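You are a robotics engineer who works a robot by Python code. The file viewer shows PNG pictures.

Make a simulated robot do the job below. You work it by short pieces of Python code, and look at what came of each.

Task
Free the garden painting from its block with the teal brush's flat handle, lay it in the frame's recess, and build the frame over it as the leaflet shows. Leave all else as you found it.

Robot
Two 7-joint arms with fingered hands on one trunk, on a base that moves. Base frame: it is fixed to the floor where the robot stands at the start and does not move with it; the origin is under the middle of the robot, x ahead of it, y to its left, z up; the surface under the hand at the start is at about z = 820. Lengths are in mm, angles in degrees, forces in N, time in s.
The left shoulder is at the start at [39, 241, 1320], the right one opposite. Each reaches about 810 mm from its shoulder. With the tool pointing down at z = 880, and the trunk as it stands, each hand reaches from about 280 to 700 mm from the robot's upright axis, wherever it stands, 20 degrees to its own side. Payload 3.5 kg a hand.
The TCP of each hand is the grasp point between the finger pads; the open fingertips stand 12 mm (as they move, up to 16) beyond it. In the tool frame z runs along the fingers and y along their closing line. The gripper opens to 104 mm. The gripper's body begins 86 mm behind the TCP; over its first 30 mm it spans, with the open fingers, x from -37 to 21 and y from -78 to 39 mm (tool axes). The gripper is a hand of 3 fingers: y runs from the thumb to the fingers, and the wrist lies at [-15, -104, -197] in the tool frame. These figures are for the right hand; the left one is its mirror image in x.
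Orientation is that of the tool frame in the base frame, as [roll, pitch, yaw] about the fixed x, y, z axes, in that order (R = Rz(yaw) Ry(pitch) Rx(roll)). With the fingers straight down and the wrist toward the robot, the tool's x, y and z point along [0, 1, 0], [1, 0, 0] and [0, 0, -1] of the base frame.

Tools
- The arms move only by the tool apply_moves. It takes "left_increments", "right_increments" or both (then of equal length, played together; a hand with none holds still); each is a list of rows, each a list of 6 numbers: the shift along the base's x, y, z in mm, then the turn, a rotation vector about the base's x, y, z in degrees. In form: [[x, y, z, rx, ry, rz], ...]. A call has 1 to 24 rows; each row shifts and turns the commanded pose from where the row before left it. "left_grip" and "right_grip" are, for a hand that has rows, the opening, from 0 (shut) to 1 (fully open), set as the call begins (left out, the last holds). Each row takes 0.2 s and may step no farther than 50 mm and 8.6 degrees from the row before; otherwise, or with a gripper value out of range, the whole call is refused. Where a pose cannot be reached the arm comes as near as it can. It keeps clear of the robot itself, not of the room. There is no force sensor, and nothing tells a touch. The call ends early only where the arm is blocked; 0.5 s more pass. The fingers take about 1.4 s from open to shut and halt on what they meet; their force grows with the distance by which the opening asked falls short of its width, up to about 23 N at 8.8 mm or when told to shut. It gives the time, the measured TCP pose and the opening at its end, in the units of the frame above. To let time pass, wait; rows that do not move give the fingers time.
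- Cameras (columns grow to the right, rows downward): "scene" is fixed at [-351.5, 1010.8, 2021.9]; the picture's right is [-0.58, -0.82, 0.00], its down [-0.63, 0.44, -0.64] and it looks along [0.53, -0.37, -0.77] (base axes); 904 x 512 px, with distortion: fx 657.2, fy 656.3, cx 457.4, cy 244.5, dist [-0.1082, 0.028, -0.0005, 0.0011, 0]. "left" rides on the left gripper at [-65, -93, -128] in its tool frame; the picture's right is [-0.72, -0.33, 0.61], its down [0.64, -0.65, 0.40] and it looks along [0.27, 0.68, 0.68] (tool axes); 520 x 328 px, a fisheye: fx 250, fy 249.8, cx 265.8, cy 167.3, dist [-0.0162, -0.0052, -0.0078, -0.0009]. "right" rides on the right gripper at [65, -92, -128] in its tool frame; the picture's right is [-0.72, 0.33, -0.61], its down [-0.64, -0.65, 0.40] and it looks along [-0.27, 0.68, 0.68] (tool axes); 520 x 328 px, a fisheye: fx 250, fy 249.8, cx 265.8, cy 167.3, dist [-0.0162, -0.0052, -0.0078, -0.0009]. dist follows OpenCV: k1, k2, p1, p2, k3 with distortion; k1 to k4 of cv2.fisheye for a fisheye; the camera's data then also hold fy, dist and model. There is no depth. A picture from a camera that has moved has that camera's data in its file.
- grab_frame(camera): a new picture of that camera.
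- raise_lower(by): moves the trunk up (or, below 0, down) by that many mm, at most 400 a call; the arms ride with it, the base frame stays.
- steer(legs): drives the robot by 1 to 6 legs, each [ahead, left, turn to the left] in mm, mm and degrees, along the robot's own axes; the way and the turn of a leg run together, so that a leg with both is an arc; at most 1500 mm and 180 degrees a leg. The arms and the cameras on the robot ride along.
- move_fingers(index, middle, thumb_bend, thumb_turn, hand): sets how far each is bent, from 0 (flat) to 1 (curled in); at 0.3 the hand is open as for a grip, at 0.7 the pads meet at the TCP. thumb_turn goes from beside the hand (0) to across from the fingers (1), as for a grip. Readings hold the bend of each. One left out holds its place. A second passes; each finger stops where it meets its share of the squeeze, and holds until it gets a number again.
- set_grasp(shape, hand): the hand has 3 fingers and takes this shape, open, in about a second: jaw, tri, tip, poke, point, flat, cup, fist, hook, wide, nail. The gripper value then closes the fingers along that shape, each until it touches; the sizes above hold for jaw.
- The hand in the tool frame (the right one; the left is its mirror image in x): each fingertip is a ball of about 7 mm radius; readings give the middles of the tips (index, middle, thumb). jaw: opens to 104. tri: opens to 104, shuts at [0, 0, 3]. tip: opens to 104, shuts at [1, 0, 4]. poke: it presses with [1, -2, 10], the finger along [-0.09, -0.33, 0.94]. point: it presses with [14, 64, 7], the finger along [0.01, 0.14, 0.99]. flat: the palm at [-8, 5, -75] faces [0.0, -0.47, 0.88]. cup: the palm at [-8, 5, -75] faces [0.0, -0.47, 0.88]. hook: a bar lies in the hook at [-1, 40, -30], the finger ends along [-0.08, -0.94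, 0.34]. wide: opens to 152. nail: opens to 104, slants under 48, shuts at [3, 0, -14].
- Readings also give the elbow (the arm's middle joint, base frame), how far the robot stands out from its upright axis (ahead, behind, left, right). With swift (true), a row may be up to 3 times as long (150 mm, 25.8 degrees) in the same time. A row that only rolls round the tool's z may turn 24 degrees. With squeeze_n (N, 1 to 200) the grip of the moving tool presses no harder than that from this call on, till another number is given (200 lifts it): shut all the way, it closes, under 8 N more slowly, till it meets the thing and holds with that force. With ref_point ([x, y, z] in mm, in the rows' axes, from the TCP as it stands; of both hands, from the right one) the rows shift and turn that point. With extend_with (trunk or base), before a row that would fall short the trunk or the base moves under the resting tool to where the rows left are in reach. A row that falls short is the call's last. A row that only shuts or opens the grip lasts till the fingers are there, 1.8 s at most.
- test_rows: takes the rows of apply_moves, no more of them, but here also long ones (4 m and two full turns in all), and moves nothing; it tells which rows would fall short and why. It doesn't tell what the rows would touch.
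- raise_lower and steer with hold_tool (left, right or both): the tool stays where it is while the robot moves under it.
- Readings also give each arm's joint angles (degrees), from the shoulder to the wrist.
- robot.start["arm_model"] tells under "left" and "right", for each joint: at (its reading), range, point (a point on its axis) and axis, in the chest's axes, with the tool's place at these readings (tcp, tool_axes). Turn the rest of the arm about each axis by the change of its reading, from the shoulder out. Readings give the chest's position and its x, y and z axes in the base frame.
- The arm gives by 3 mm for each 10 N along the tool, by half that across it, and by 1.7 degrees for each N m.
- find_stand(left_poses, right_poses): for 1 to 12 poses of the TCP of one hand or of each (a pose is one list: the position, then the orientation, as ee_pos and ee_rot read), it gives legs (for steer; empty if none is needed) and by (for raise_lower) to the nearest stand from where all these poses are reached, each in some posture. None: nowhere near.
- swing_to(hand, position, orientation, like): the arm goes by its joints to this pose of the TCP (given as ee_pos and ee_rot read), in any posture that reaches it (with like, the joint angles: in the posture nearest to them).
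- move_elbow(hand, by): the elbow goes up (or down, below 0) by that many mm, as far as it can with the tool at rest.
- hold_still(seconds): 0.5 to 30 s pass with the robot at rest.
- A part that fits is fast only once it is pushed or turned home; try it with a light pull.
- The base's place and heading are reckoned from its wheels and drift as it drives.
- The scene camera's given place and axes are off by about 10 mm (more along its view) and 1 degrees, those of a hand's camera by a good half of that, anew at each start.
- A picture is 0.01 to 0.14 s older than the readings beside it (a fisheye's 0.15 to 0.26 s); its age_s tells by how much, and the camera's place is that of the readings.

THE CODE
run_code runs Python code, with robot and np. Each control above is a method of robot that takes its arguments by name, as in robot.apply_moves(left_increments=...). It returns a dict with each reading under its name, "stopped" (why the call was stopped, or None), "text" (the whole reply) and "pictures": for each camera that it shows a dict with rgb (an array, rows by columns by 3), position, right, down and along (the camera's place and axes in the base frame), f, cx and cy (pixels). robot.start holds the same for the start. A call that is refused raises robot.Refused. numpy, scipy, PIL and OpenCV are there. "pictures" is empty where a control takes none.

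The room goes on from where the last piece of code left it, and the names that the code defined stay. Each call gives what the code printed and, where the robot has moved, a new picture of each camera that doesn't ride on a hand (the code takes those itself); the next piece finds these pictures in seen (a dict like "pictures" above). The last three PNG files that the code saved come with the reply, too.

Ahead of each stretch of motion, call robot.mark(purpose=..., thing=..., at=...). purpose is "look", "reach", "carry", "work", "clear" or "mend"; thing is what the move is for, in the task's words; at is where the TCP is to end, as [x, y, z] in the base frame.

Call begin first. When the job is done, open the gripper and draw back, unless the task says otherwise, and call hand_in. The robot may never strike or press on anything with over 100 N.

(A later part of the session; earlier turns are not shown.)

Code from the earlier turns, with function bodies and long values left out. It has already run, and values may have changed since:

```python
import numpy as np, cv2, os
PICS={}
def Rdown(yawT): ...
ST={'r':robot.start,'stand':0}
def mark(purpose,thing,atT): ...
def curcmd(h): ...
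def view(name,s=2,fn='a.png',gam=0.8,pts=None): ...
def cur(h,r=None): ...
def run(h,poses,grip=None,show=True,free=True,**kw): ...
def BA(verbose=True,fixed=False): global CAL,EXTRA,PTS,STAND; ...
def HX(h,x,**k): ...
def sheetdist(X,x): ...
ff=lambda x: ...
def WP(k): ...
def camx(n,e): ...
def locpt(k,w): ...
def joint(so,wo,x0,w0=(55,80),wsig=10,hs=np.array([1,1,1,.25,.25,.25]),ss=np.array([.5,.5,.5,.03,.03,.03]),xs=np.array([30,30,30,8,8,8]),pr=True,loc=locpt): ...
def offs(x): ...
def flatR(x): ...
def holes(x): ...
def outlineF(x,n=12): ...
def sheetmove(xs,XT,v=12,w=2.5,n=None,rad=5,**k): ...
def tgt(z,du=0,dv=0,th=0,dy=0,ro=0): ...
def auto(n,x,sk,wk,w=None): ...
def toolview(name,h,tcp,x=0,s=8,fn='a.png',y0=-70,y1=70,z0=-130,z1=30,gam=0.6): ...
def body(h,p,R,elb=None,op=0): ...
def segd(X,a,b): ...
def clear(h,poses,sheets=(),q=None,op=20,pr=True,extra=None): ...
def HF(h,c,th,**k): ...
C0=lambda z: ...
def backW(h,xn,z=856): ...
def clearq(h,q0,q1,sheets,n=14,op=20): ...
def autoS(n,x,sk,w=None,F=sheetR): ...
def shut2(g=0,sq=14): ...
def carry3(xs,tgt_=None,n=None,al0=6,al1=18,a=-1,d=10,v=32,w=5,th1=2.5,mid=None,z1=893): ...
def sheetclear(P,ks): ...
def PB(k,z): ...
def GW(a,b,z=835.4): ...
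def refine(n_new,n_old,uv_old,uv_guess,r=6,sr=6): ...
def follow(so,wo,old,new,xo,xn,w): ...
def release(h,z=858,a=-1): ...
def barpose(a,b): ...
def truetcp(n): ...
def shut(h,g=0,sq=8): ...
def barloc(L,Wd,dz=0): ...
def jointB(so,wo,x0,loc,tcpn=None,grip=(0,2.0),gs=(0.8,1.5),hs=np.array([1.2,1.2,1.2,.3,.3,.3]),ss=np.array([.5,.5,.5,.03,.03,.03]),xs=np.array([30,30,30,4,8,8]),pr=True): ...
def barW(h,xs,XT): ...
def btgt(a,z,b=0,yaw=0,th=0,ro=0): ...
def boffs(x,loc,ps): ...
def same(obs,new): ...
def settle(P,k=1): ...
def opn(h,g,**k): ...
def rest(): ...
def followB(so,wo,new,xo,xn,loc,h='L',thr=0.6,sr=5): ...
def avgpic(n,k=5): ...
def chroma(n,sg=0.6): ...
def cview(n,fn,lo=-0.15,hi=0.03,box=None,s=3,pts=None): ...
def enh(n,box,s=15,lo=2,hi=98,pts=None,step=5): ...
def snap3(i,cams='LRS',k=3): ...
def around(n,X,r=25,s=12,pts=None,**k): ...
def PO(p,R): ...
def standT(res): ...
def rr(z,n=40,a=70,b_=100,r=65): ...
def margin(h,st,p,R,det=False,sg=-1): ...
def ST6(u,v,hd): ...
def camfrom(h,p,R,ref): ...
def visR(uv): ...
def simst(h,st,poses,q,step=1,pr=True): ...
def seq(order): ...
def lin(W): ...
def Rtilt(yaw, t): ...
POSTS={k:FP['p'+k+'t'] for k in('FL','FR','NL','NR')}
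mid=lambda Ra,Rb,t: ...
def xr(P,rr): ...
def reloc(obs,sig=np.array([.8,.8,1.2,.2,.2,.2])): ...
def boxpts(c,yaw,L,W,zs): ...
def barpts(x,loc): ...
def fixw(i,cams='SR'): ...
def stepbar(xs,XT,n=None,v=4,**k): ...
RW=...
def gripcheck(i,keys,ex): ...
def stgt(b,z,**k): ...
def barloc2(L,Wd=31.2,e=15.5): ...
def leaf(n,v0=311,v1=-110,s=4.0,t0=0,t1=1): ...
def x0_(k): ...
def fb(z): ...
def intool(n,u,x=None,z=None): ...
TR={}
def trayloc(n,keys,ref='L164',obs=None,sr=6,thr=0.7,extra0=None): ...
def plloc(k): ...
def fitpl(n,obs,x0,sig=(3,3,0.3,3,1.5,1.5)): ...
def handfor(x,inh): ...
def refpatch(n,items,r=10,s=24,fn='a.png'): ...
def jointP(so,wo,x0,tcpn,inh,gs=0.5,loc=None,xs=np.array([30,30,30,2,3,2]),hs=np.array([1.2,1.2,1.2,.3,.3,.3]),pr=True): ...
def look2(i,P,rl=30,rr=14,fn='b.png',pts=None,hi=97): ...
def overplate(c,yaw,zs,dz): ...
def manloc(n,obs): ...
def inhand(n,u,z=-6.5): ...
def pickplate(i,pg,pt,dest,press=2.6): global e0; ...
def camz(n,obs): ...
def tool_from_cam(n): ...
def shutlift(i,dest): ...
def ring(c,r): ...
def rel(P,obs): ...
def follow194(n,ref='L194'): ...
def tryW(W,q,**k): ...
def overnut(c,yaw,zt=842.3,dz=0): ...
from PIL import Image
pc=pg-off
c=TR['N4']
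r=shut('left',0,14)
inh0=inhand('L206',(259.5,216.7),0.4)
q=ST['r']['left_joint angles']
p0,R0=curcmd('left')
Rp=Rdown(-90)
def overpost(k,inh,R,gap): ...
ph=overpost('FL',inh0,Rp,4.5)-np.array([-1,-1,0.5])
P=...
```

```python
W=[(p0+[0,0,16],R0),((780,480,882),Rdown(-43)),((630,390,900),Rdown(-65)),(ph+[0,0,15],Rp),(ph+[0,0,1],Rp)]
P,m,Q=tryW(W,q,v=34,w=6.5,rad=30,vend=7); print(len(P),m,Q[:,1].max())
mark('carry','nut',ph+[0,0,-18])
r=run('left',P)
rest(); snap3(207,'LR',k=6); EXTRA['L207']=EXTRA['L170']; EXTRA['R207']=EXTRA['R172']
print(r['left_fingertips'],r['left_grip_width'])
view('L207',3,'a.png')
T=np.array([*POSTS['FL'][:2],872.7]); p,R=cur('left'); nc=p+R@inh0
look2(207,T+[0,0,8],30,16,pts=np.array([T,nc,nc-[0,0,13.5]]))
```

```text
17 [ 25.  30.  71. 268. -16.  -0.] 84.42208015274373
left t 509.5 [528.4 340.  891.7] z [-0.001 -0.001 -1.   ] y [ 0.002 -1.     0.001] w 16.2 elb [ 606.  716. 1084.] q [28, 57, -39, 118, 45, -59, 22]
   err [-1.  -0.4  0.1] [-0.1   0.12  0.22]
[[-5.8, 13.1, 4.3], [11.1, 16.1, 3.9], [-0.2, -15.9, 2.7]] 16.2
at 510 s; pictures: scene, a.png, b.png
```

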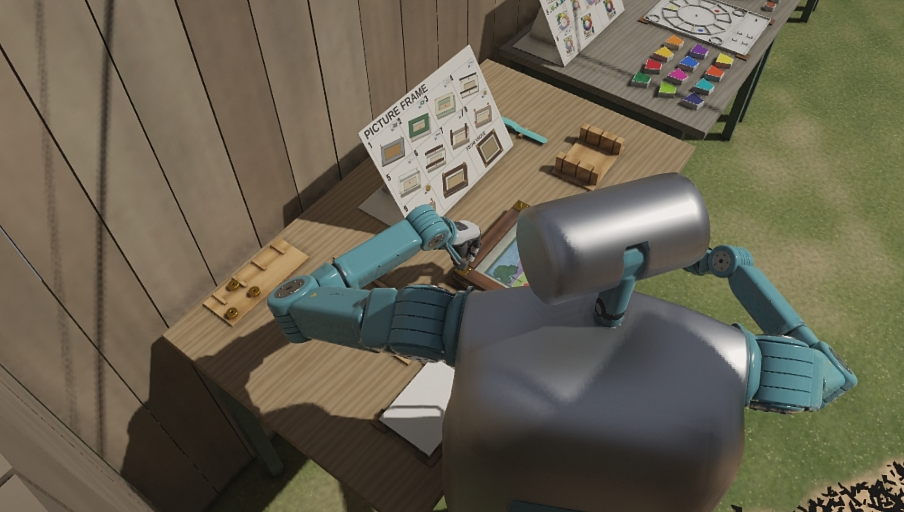

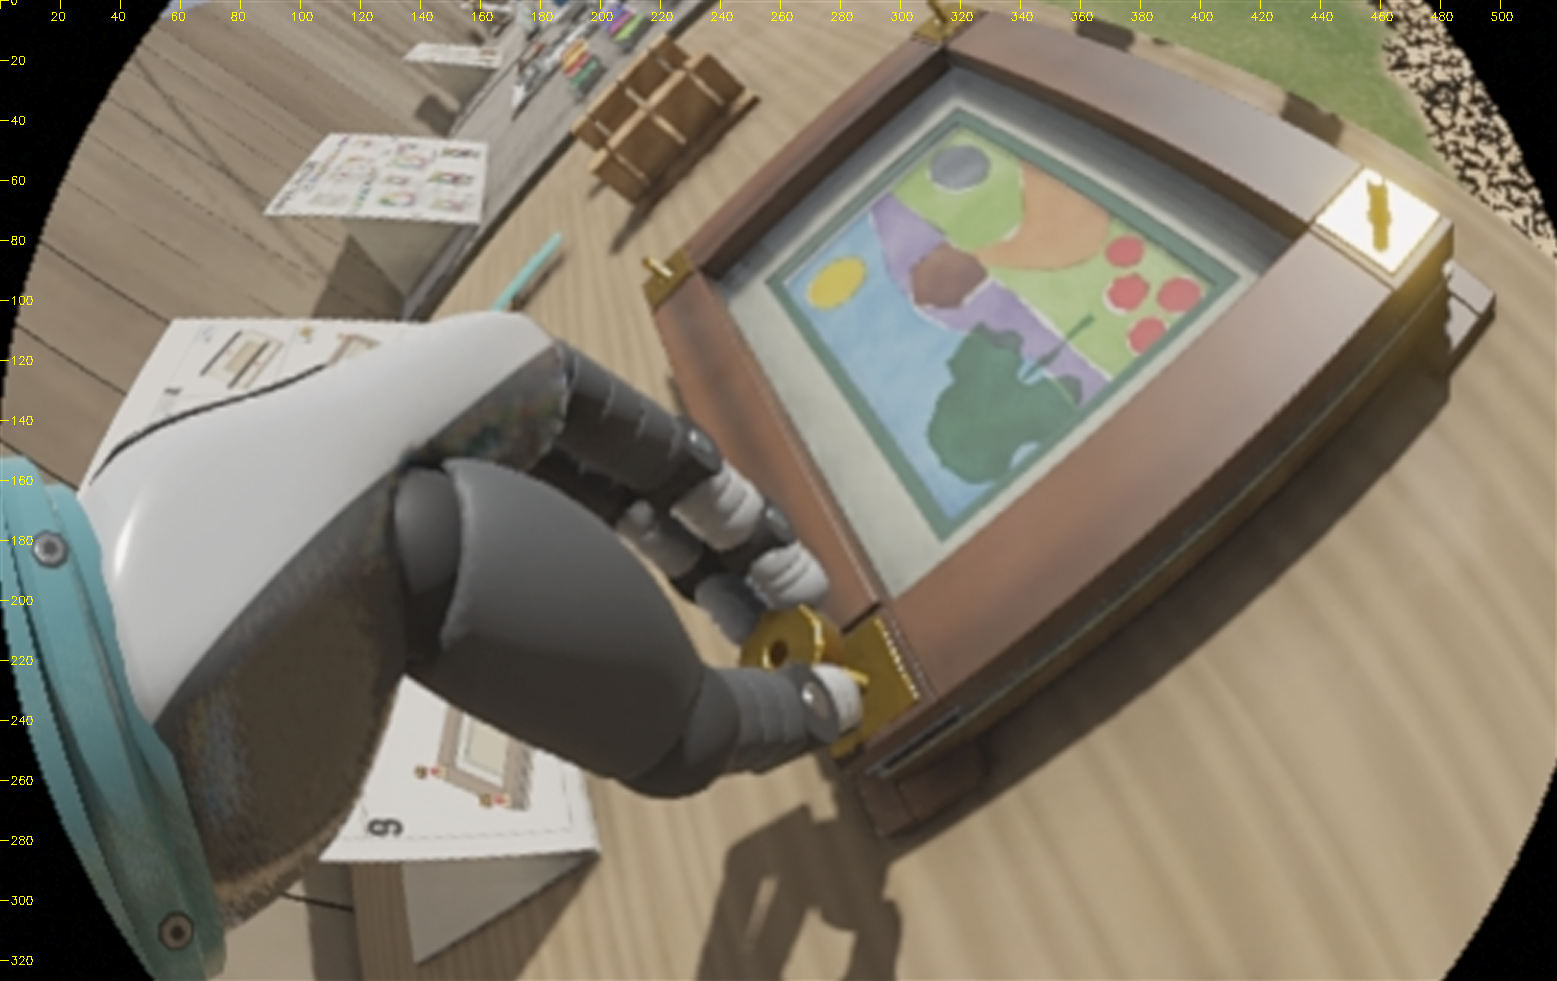

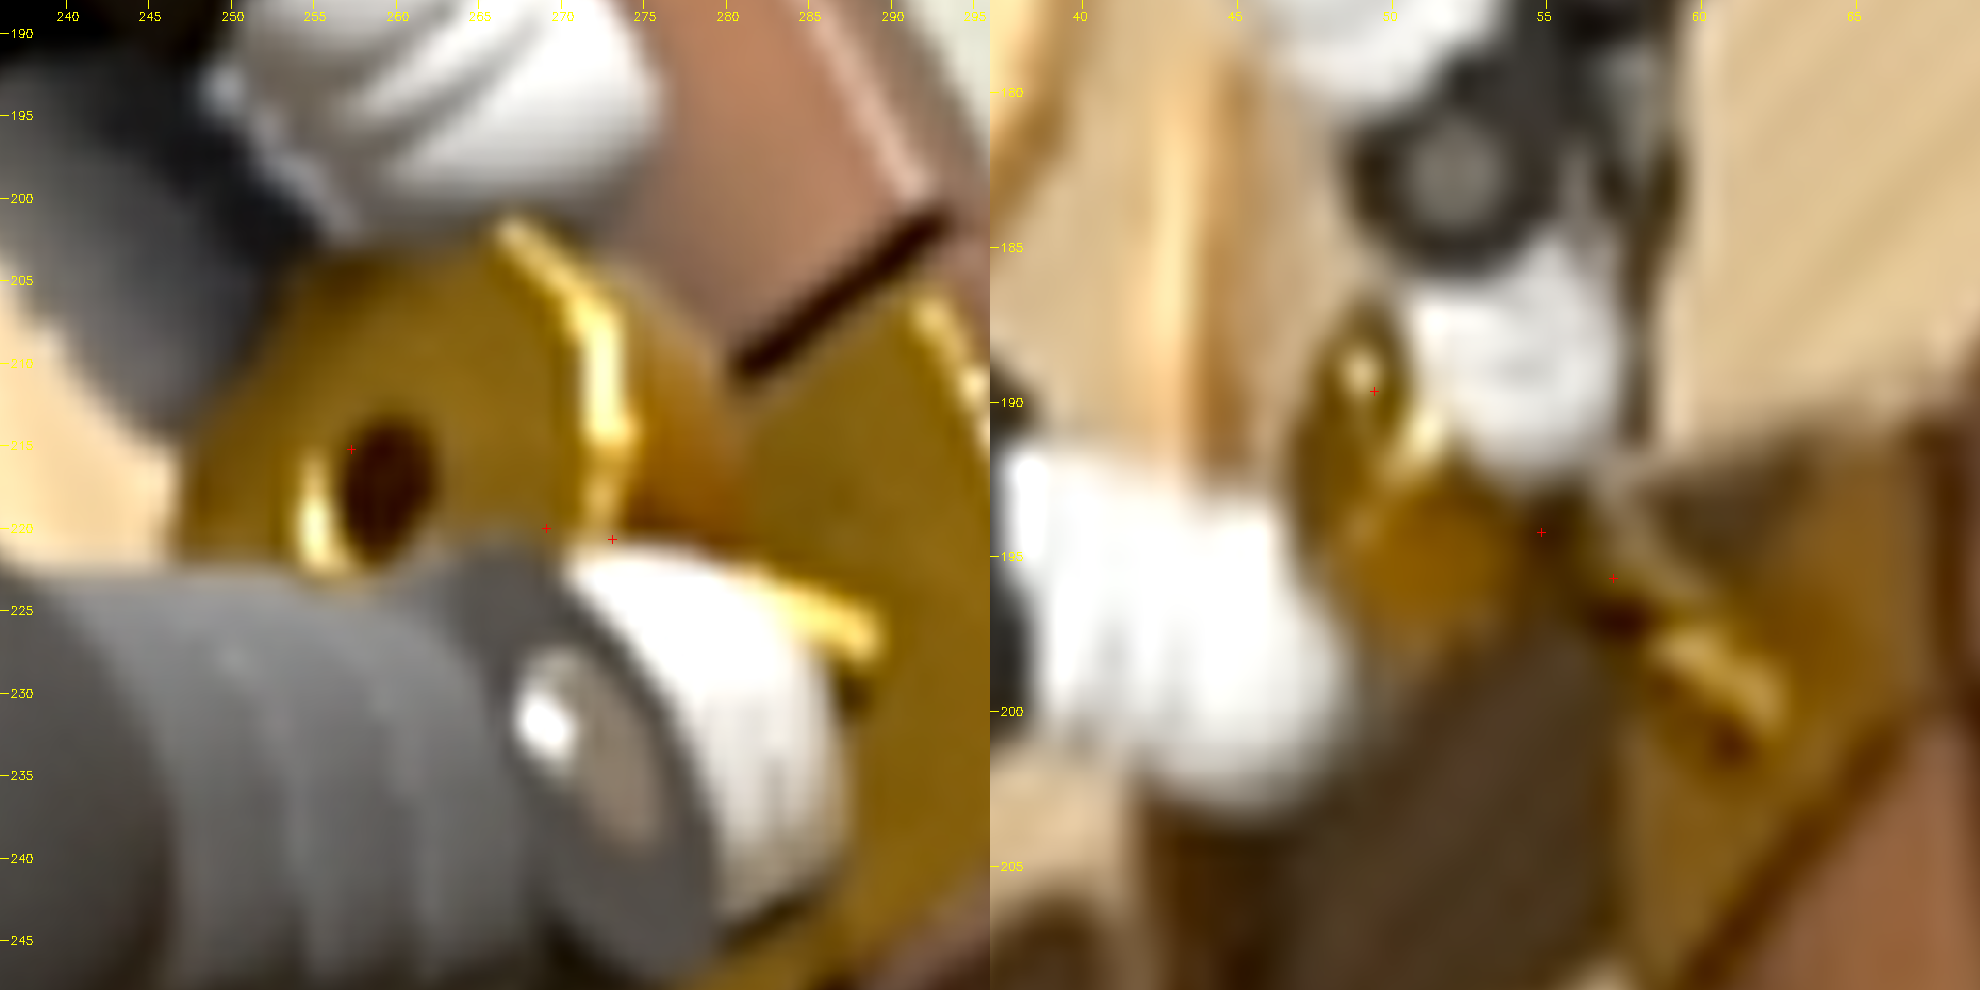

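```python
refpatch('L207',['cwTL','cwTR','cwBR','cwBL','pNLt','pFRt',PB('pFLb',858),PB('pNLb',858)])
print(); print(RW)
```

```text
cwTL [311.4 178.6] cwTR [254.1  93.2] cwBR [317.5  35.9] cwBL [409.6  91.6] pNLt [454.7  59.4] pFRt [214.9  86.3] (np.float64(531.7560518549151), np.float64(338.12297696939135), np.float64(858.0)) [284.1 225. ] (np.float64(343.7564675164699), np.float64(338.51831046386445), np.float64(858.0)) [456.2  72.4] 
[('pNLt', (68.9, 284.3)), ('pNRt', (211.9, 139.7)), ('pFLt', (57.2, 195.9)), ('pFRt', (154.6, 98.1)), ('cwTL', (84.2, 205.9)), ('cwTR', (156.8, 133.5))]
at 510 s; pictures: a.png
```

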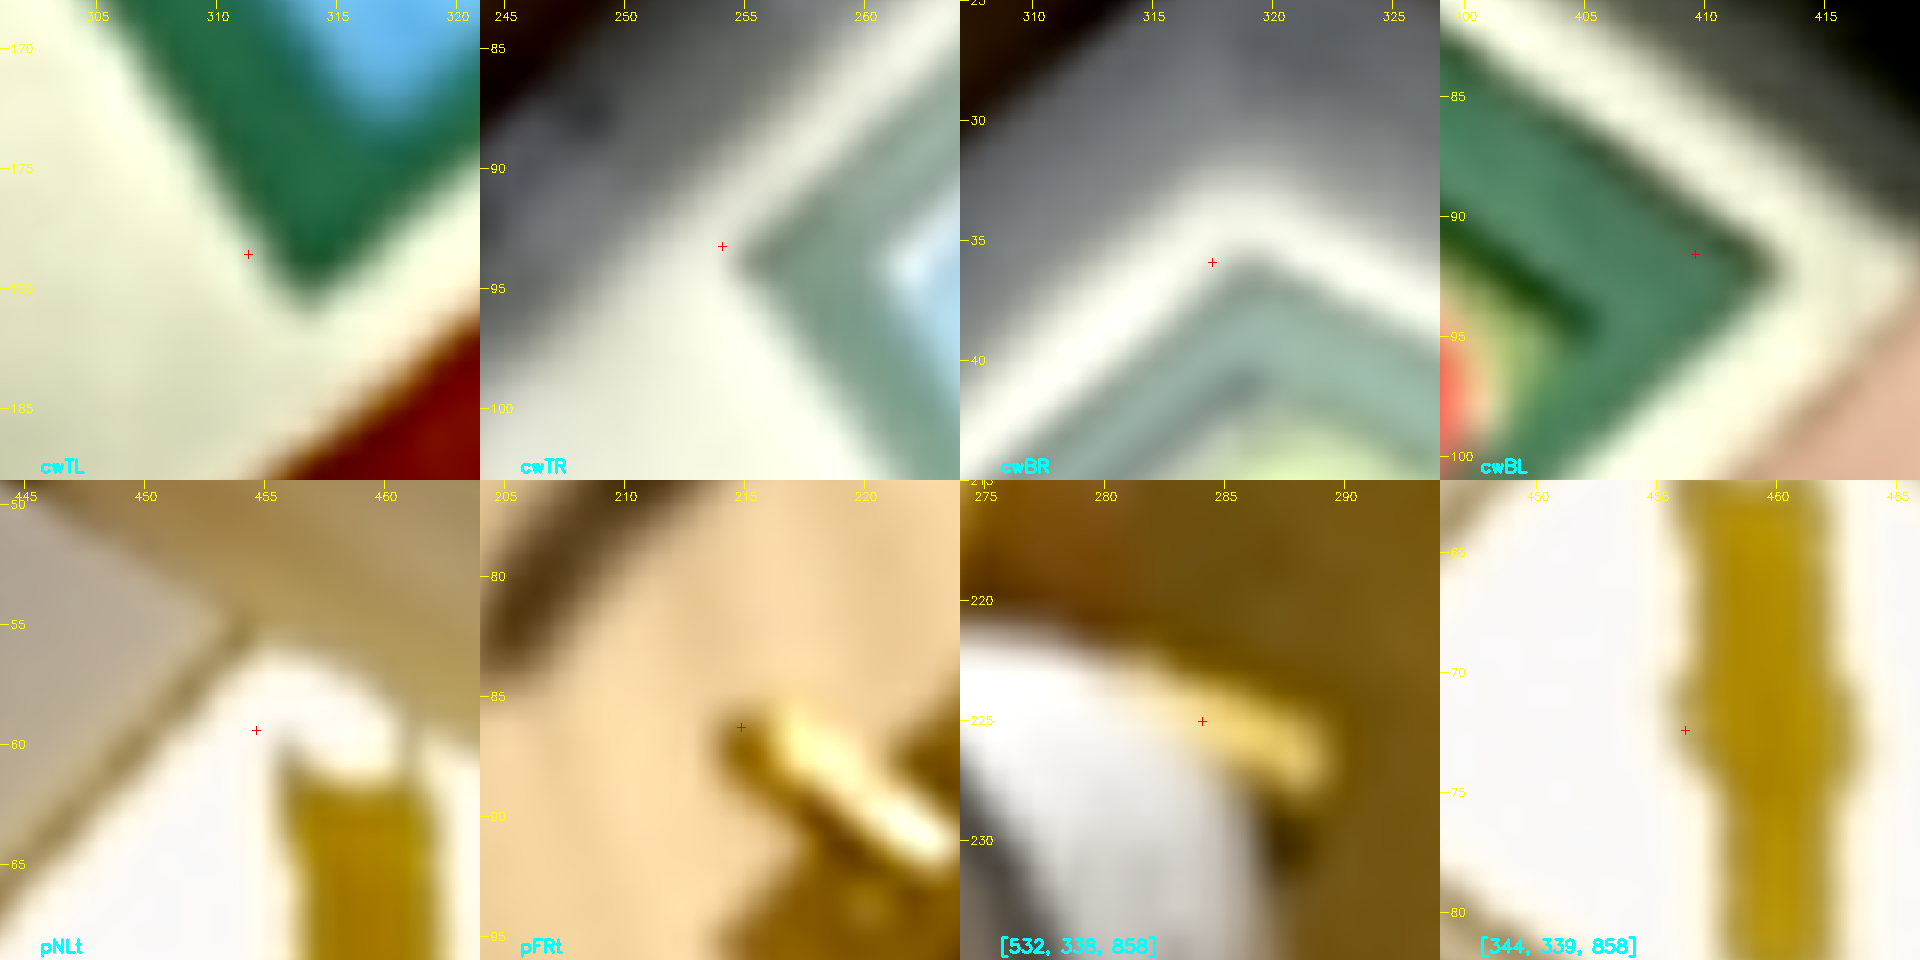

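```python
def nutloc(k): return {'top':np.zeros(3),'bot':np.array([0,0,-13.5])}[k]
n='L207'
wl=[(n,'cwTL',(313.8,181.2)),(n,'cwTR',(254.3,94.0)),(n,'cwBR',(319.0,35.3)),(n,'cwBL',(413.5,92.2)),(n,'pNLt',(458.5,59.8)),(n,'pFRt',(215.9,86.5)),(n,PB('pNLb',858),(459.6,72.4)),(n,PB('pFLb',858),(286.8,227.5),0.8)]
so=[(n,'top',(258.9,217.8),0.3)]
inh=inhand(n,(258.9,217.8),0.4); print(inh)
x=jointP(so,wl+fixw(207,'R'),[*T[:2],891,0,0,0],n,inh,gs=0.6,loc=nutloc); print(x[:3]-T)
pts=np.array([T,x[:3],x[:3]-[0,0,13.5]]+list(ring(x[:3],12))+list(ring(x[:3]-[0,0,13.5],12)))
look2(207,T+[0,0,12],24,12,pts=pts)
```

```text
[4.47186995 0.46487008 0.4       ]
x [532.08 338.42 891.71   0.    -0.     0.  ] sd [0.48 0.53 0.71 2.   3.   2.  ]
{'L207': [0.08, -1.22, 0.37, -0.02, 0.04, -0.03], 'R207': [0.17, -0.31, -0.18, -0.0, 0.02, 0.02]}
[('L207', 'cwTL', [0.0, -0.8]), ('L207', 'cwTR', [0.8, -0.2])]
in tool [4.47 0.46 0.4 ] true tcp [527.6 338.9 892.1] cmd [528.9 340.1 891.6]
[ 0.31975576  0.29949177 19.01411089]
at 510 s; pictures: b.png
```

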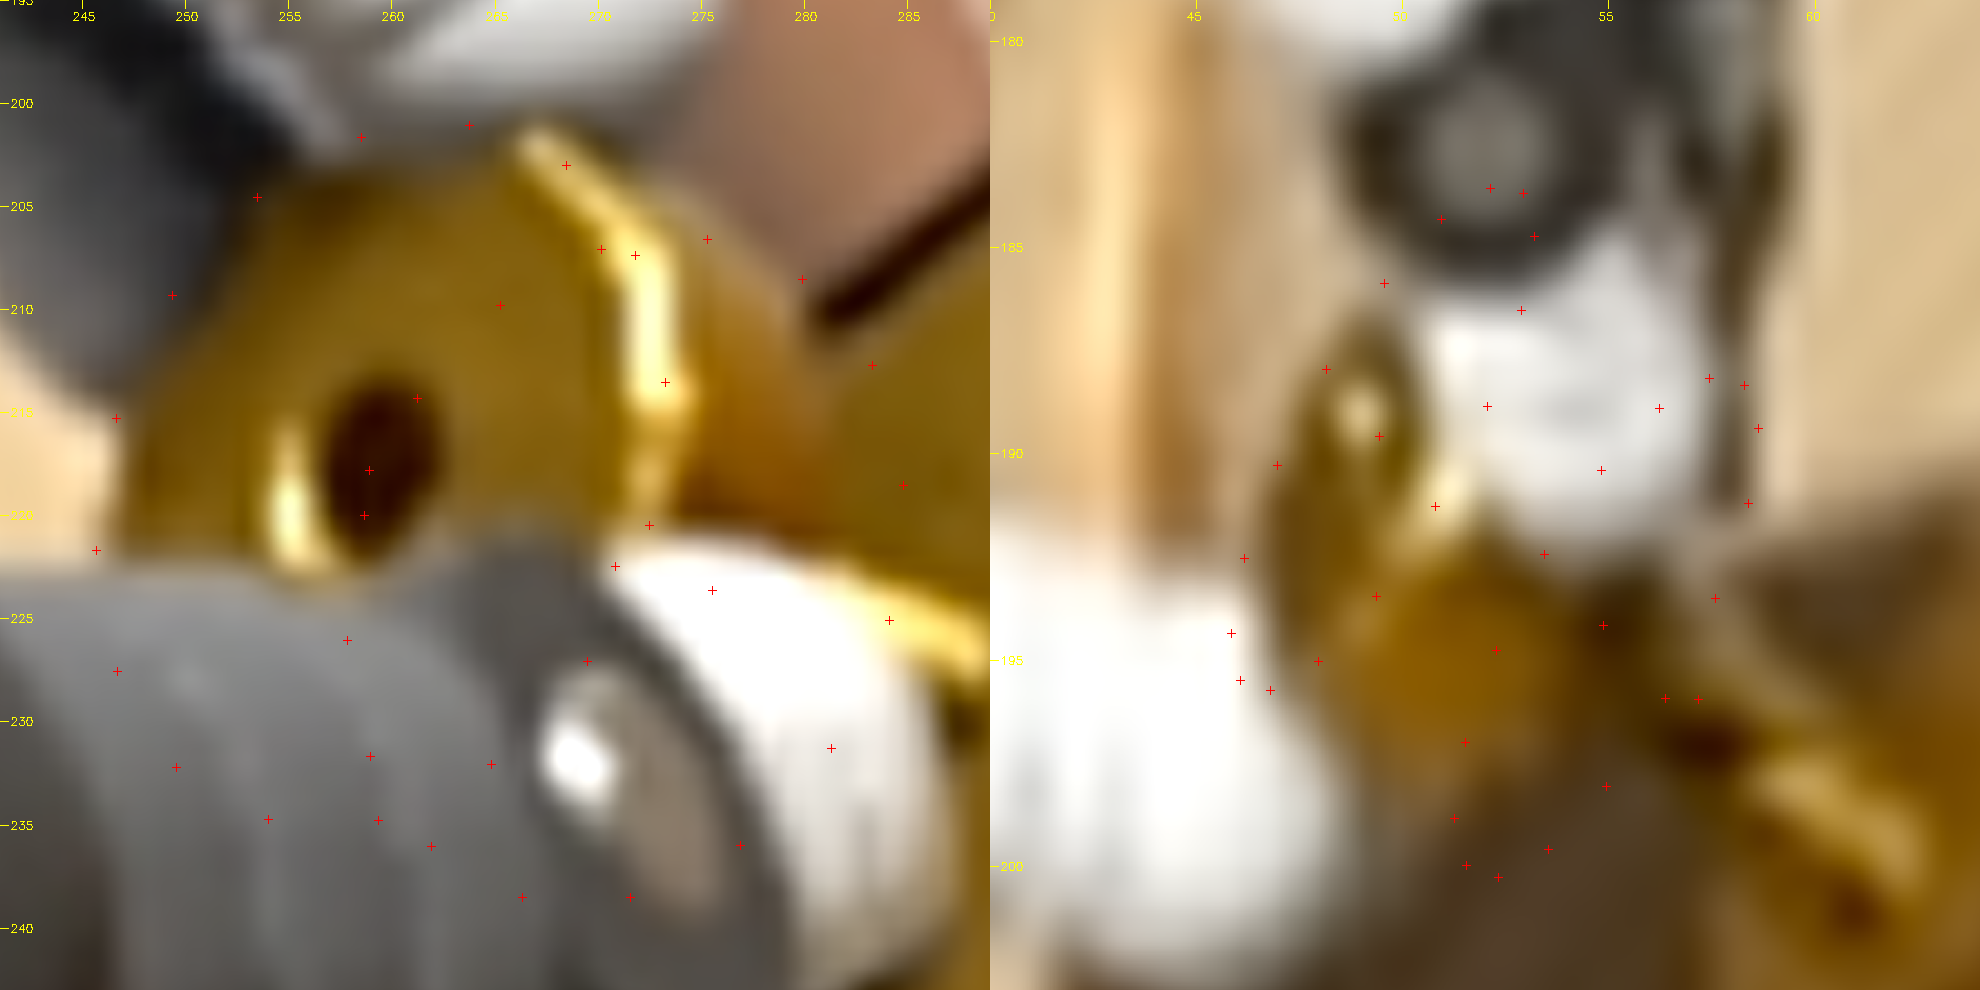

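```python
pc,Rc=curcmd('left'); e0=cur('left')[0]-pc; print(e0)
d=np.array([-0.3,-0.3,0])
r=run('left',[(pc+d+[0,0,-2.5],Rc),(pc+d+[0,0,-5],Rc),(pc+d+[0,0,-7],Rc),(pc+d+[0,0,-9],Rc)],free=False)
rest(); snap3(208,'LR',k=6); EXTRA['L208']=EXTRA['L207']; EXTRA['R208']=EXTRA['R207']
print(cur('left')[0]-curcmd('left')[0]-e0,ST['r']['left_fingertips'],ST['r']['left_grip_width'])
xn=x.copy(); xn[:3]+=d+[0,0,-9]
so2,wl2=followB(so,wl,'208',x,xn,nutloc); print(so2)
x2=jointP(so2,wl2+fixw(208,'R'),xn,'L208',inh,gs=0.6,loc=nutloc); print(x2[:3]-T)
pts=np.array([T,x2[:3],x2[:3]-[0,0,13.5]]+list(ring(x2[:3],11)))
look2(208,T+[0,0,5],24,12,pts=pts)
```

```text
[-0.60791554 -0.15190989  0.18422629]
left t 511.3 [527.9 339.6 882.9] z [-0.003 -0.001 -1.   ] y [ 0.004 -1.     0.001] w 16.2 elb [ 607.  715. 1078.] q [27, 57, -39, 117, 44, -58, 21]
   err [-0.6 -0.2  0.3] [-0.02  0.15  0.19]
[ 0.1327503  -0.13171032  0.01589064] [[-5.8, 13.1, 4.3], [11.1, 16.1, 3.9], [-0.2, -15.9, 2.7]] 16.2
[('L208', 'top', (258.9, 217.8), 0.3)]
x [532.28 338.04 882.5    0.    -0.     0.  ] sd [0.48 0.53 0.76 2.   3.   2.  ]
{'L208': [-0.07, -0.74, 0.57, 0.03, 0.1, -0.24], 'R208': [0.17, -0.31, -0.18, -0.0, 0.02, 0.02]}
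[('L208', [344.0, 339.0, 858.0], [0.7, 0.9]), ('L208', [532.0, 338.0, 858.0], [-4.6, -3.7])]
in tool [4.08 0.56 0.53] true tcp [528.2 338.6 883. ] cmd [528.6 339.8 882.6]
[ 0.52433398 -0.08053553  9.80452814]
at 512 s; pictures: scene, b.png
```

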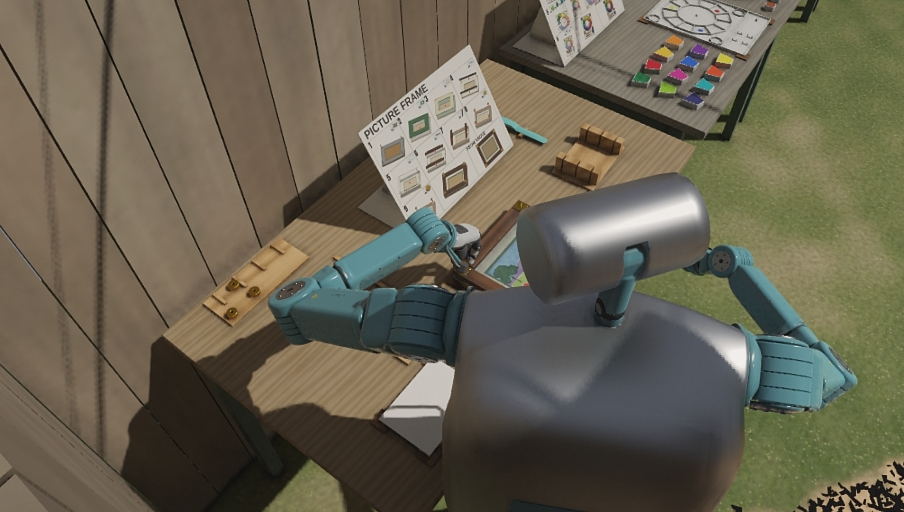

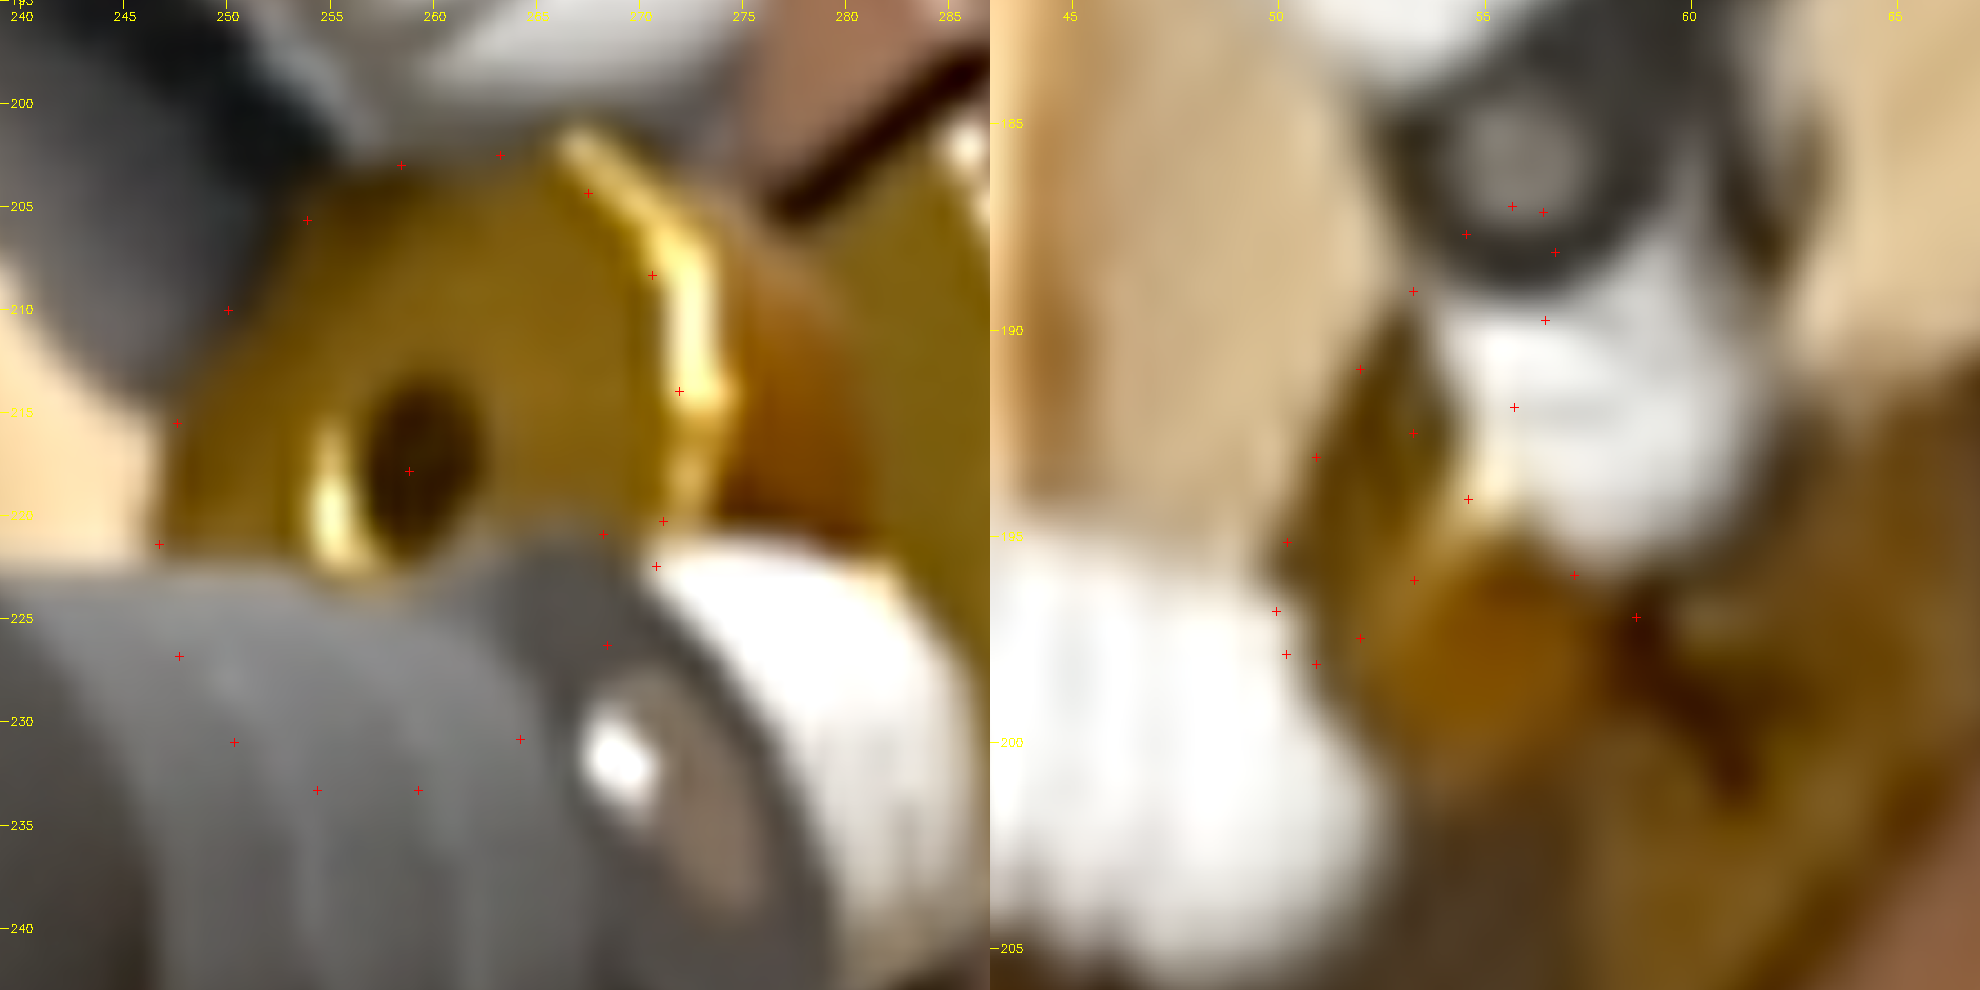

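```python
def stepdown(i,dz,d=(0,0),n=None,show=True):
    global so2,wl2,x2
    pc,Rc=curcmd('left'); n=n or max(1,int(np.ceil(abs(dz)/2.5)))
    r=run('left',[(pc+np.array([d[0],d[1],-dz*(j+1)/n]),Rc) for j in range(n)],free=False)
    return check(i,np.array([d[0],d[1],-dz]))
def check(i,dd):
    global so2,wl2,x2
    rest(); snap3(i,'LR',k=6)
    print('dev',(cur('left')[0]-curcmd('left')[0]-e0).round(2),ST['r']['left_fingertips'],ST['r']['left_grip_width'])
    xn=x2.copy(); xn[:3]+=dd
    EXTRA['R%d'%i]=EXTRA['R172']
    so2,wl2=followB(so2,[w for w in wl2 if isinstance(w[1],str)],str(i),x2,xn,nutloc); print(so2)
    x2=jointP(so2,wl2+fixw(i,'R'),xn,'L%d'%i,inh,gs=0.6,loc=nutloc); print('top-tip',(x2[:3]-T).round(2))
    pts=np.array([T,x2[:3]]+list(ring(x2[:3],11)))
    look2(i,T+[0,0,2],26,13,pts=pts)
stepdown(209,6,(-0.2,0))
```

```text
left t 512.6 [527.6 340.2 877.4] z [-0.001 -0.002 -1.   ] y [ 0.004 -1.     0.002] w 16.1 elb [ 602.  715. 1080.] q [27, 56, -39, 116, 44, -57, 21]
   err [-0.8  0.3  0.8] [-0.09  0.05  0.2 ]
dev [-0.15  0.43  0.61] [[-5.8, 13.1, 4.3], [11.1, 16.1, 3.9], [-0.2, -15.9, 2.7]] 16.1
[('L209', 'top', (258.65, 218.3), 0.3)]
x [531.86 338.6  876.72   0.    -0.    -0.  ] sd [0.45 0.53 0.73 2.   3.   2.  ]
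{'L209': [0.25, -0.68, 0.87, -0.04, 0.09, -0.03], 'R209': [0.2, -0.32, -0.21, -0.0, 0.03, 0.03]}
[]
in tool [4.5  0.4  0.43] true tcp [527.4 339.  877.1] cmd [528.4 339.8 876.6]
top-tip [0.1  0.48 4.02]
at 513 s; pictures: scene, b.png
```

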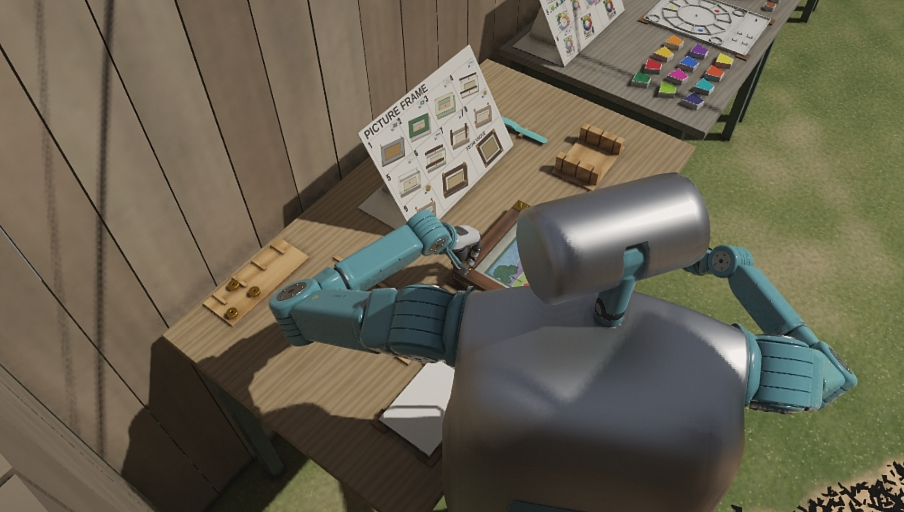

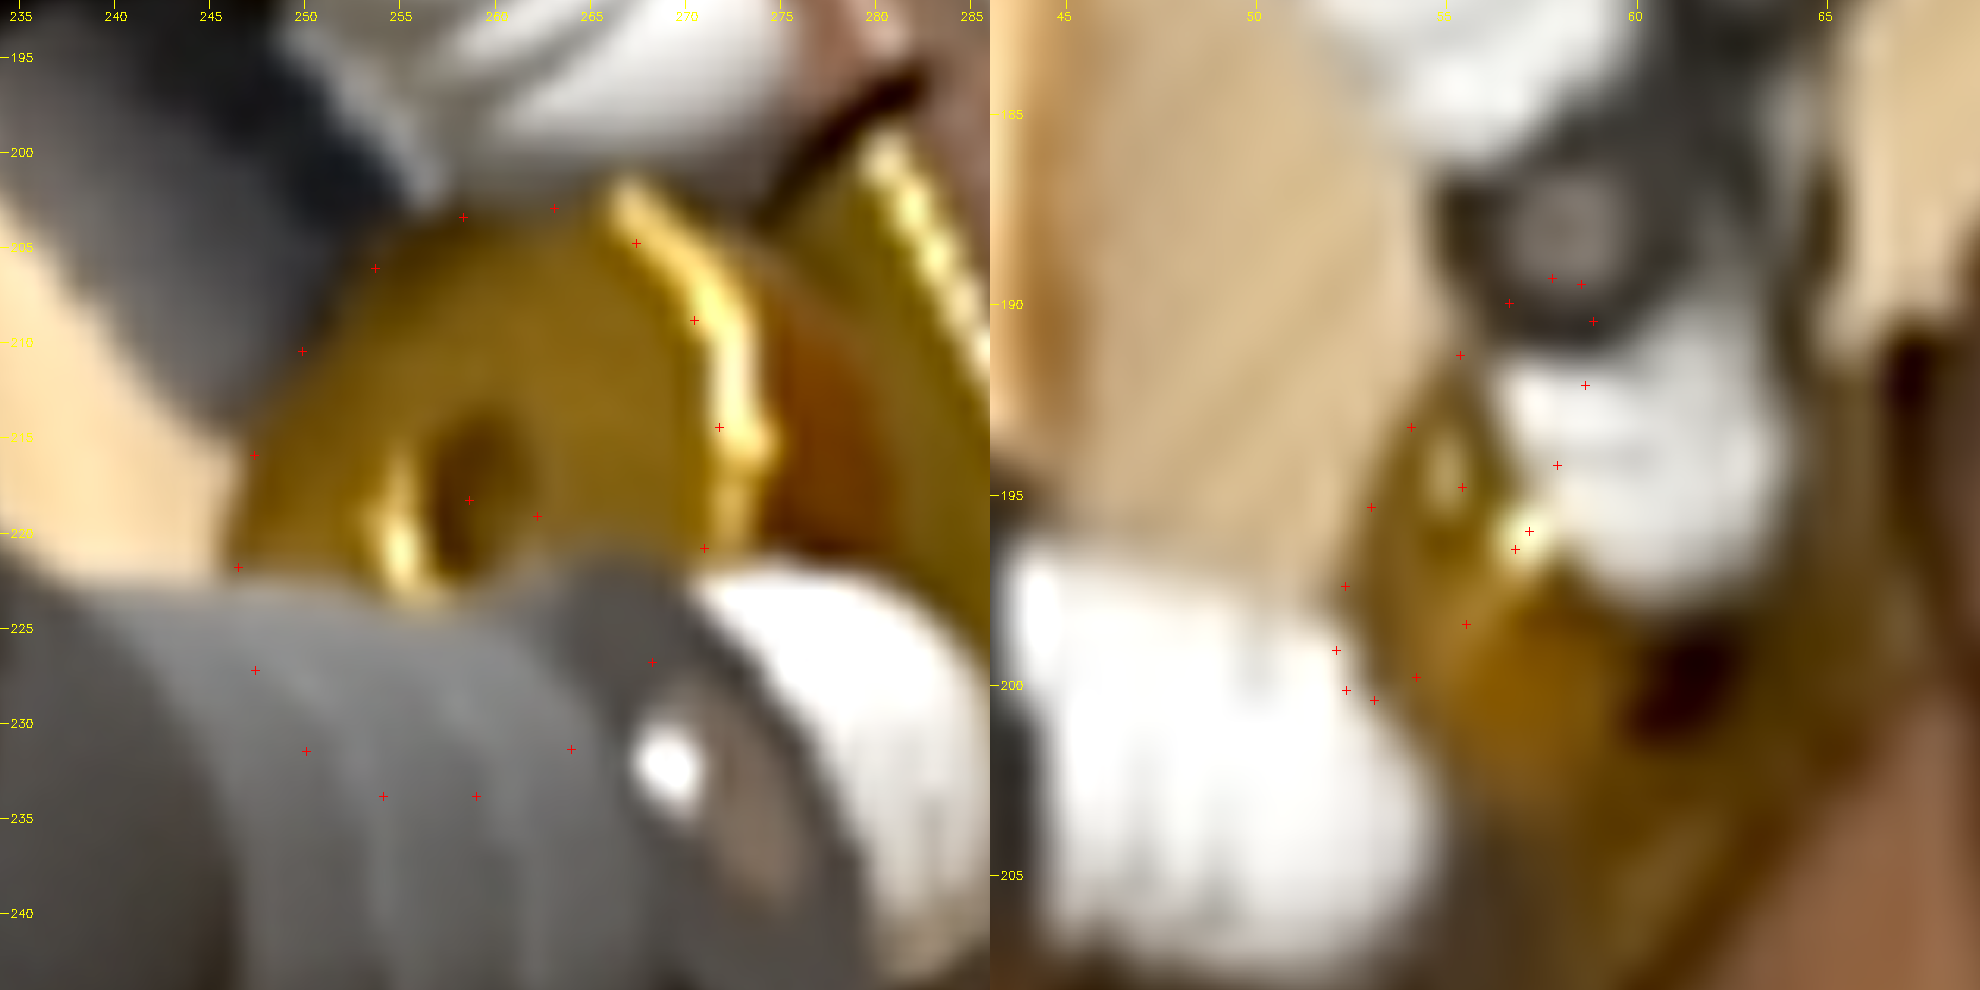

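```python
mark('work','nut',curcmd('left')[0]+[0,0,-7])
stepdown(210,5.5,(0,-0.2))
```

```text
left t 514.2 [528.  338.3 875.3] z [-0.    -0.005 -1.   ] y [ 0.004 -1.     0.005] w 18.6 elb [ 602.  718. 1080.] q [27, 56, -39, 116, 43, -56, 21]
   err [-0.4 -1.3  4.1] [-0.27  0.    0.19]
dev [ 0.3  -1.08  3.93] [[-5.4, 12.1, 3.1], [11.4, 15.7, 3.0], [-1.7, -16.0, 3.0]] 18.5
[('L210', 'top', (256.9, 218.3), 0.3)]
x [532.68 337.73 875.26  -0.    -0.    -0.  ] sd [0.48 0.53 0.74 2.   3.   2.  ]
{'L210': [0.46, -0.73, -0.03, -0.0, 0.08, 0.06], 'R210': [0.07, -0.21, -0.13, 0.01, 0.03, 0.02]}
[]
in tool [5.28 0.34 0.14] true tcp [527.4 338.  875.4] cmd [528.4 339.6 871.1]
top-tip [ 0.92 -0.39  2.56]
at 515 s; pictures: scene, b.png
```

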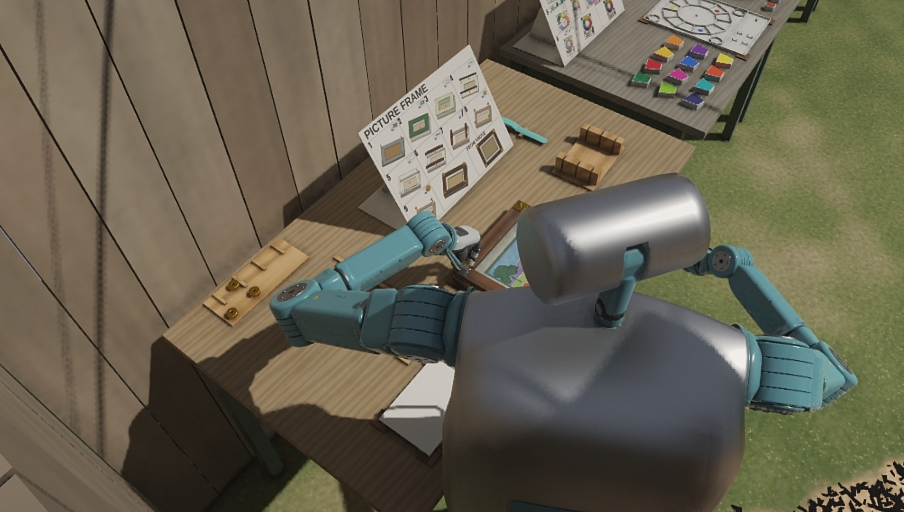

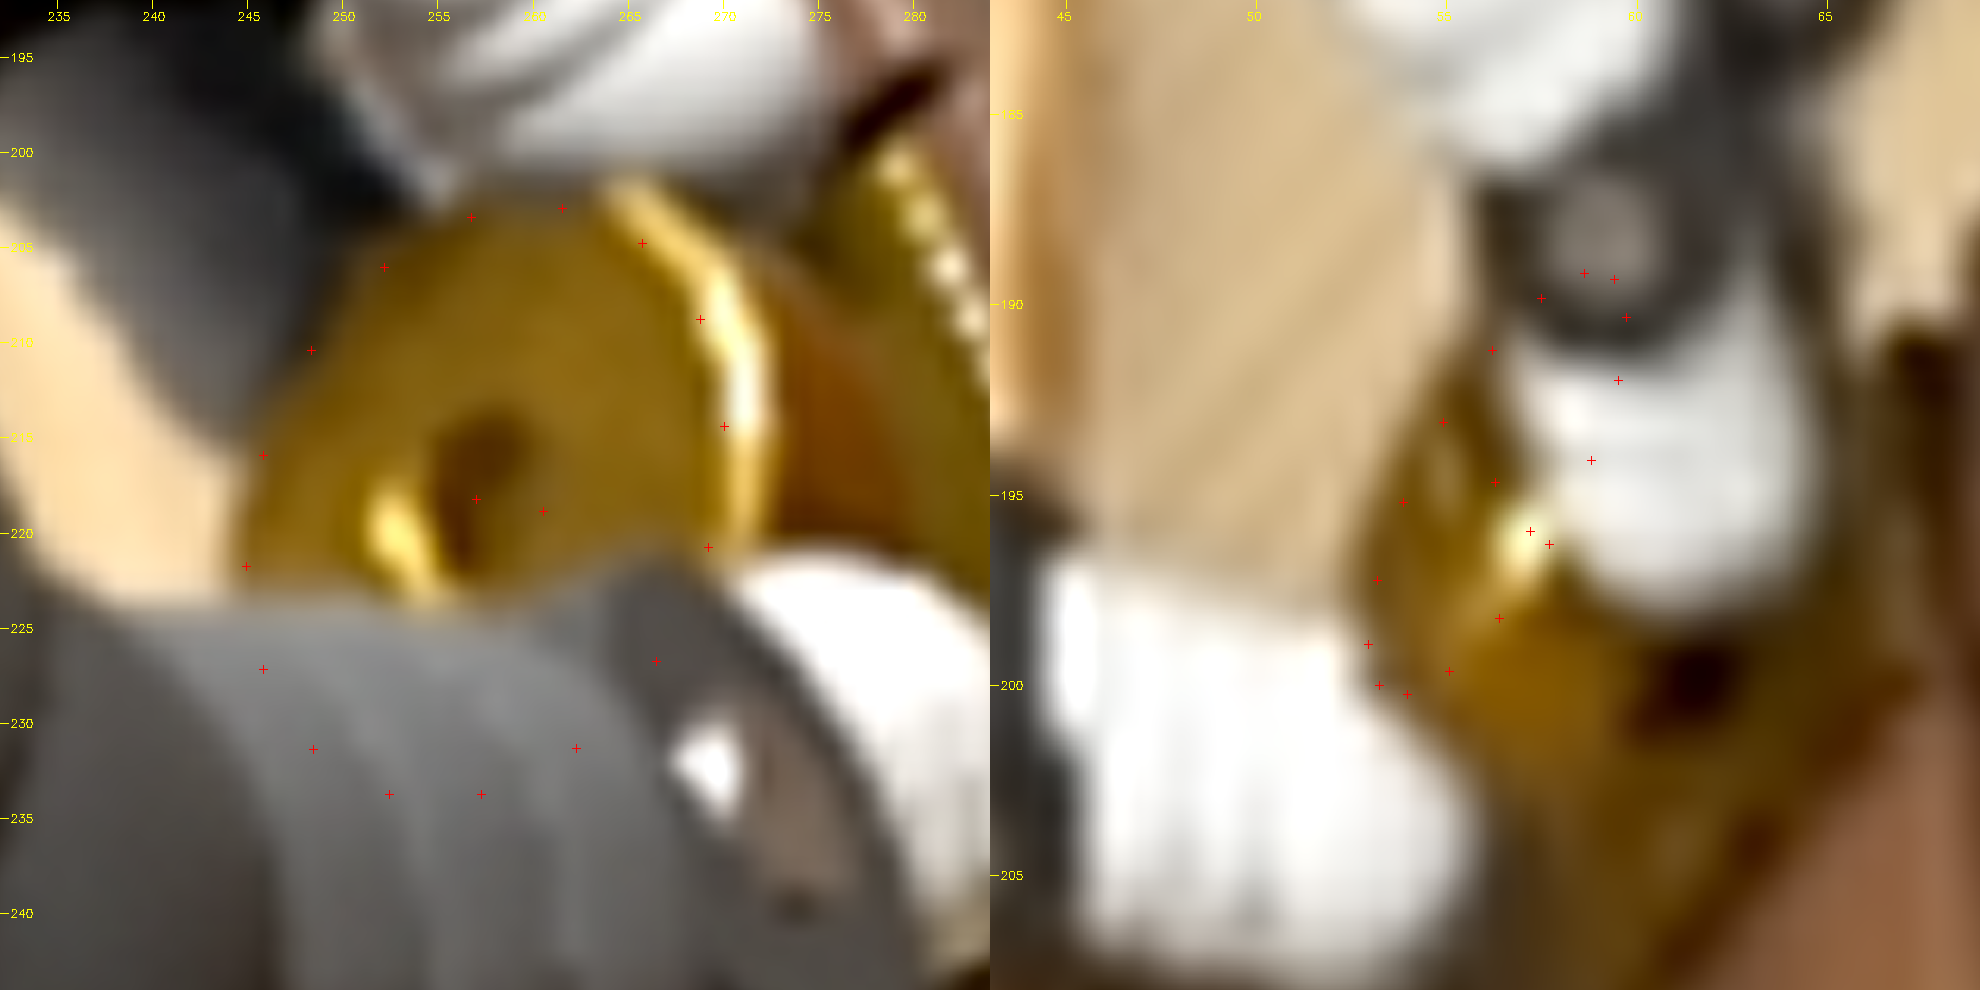

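```python
Image.fromarray(enh('L210',(100,190,220,300),s=10,lo=1,hi=99.5)).save('a.png')
print(len(PICS),[k for k in PICS if not (k[0] in 'LRS' and k[1:].isdigit())][:80])
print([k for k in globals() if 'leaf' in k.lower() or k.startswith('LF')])
```

```text
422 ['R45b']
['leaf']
at 515 s; pictures: a.png
```

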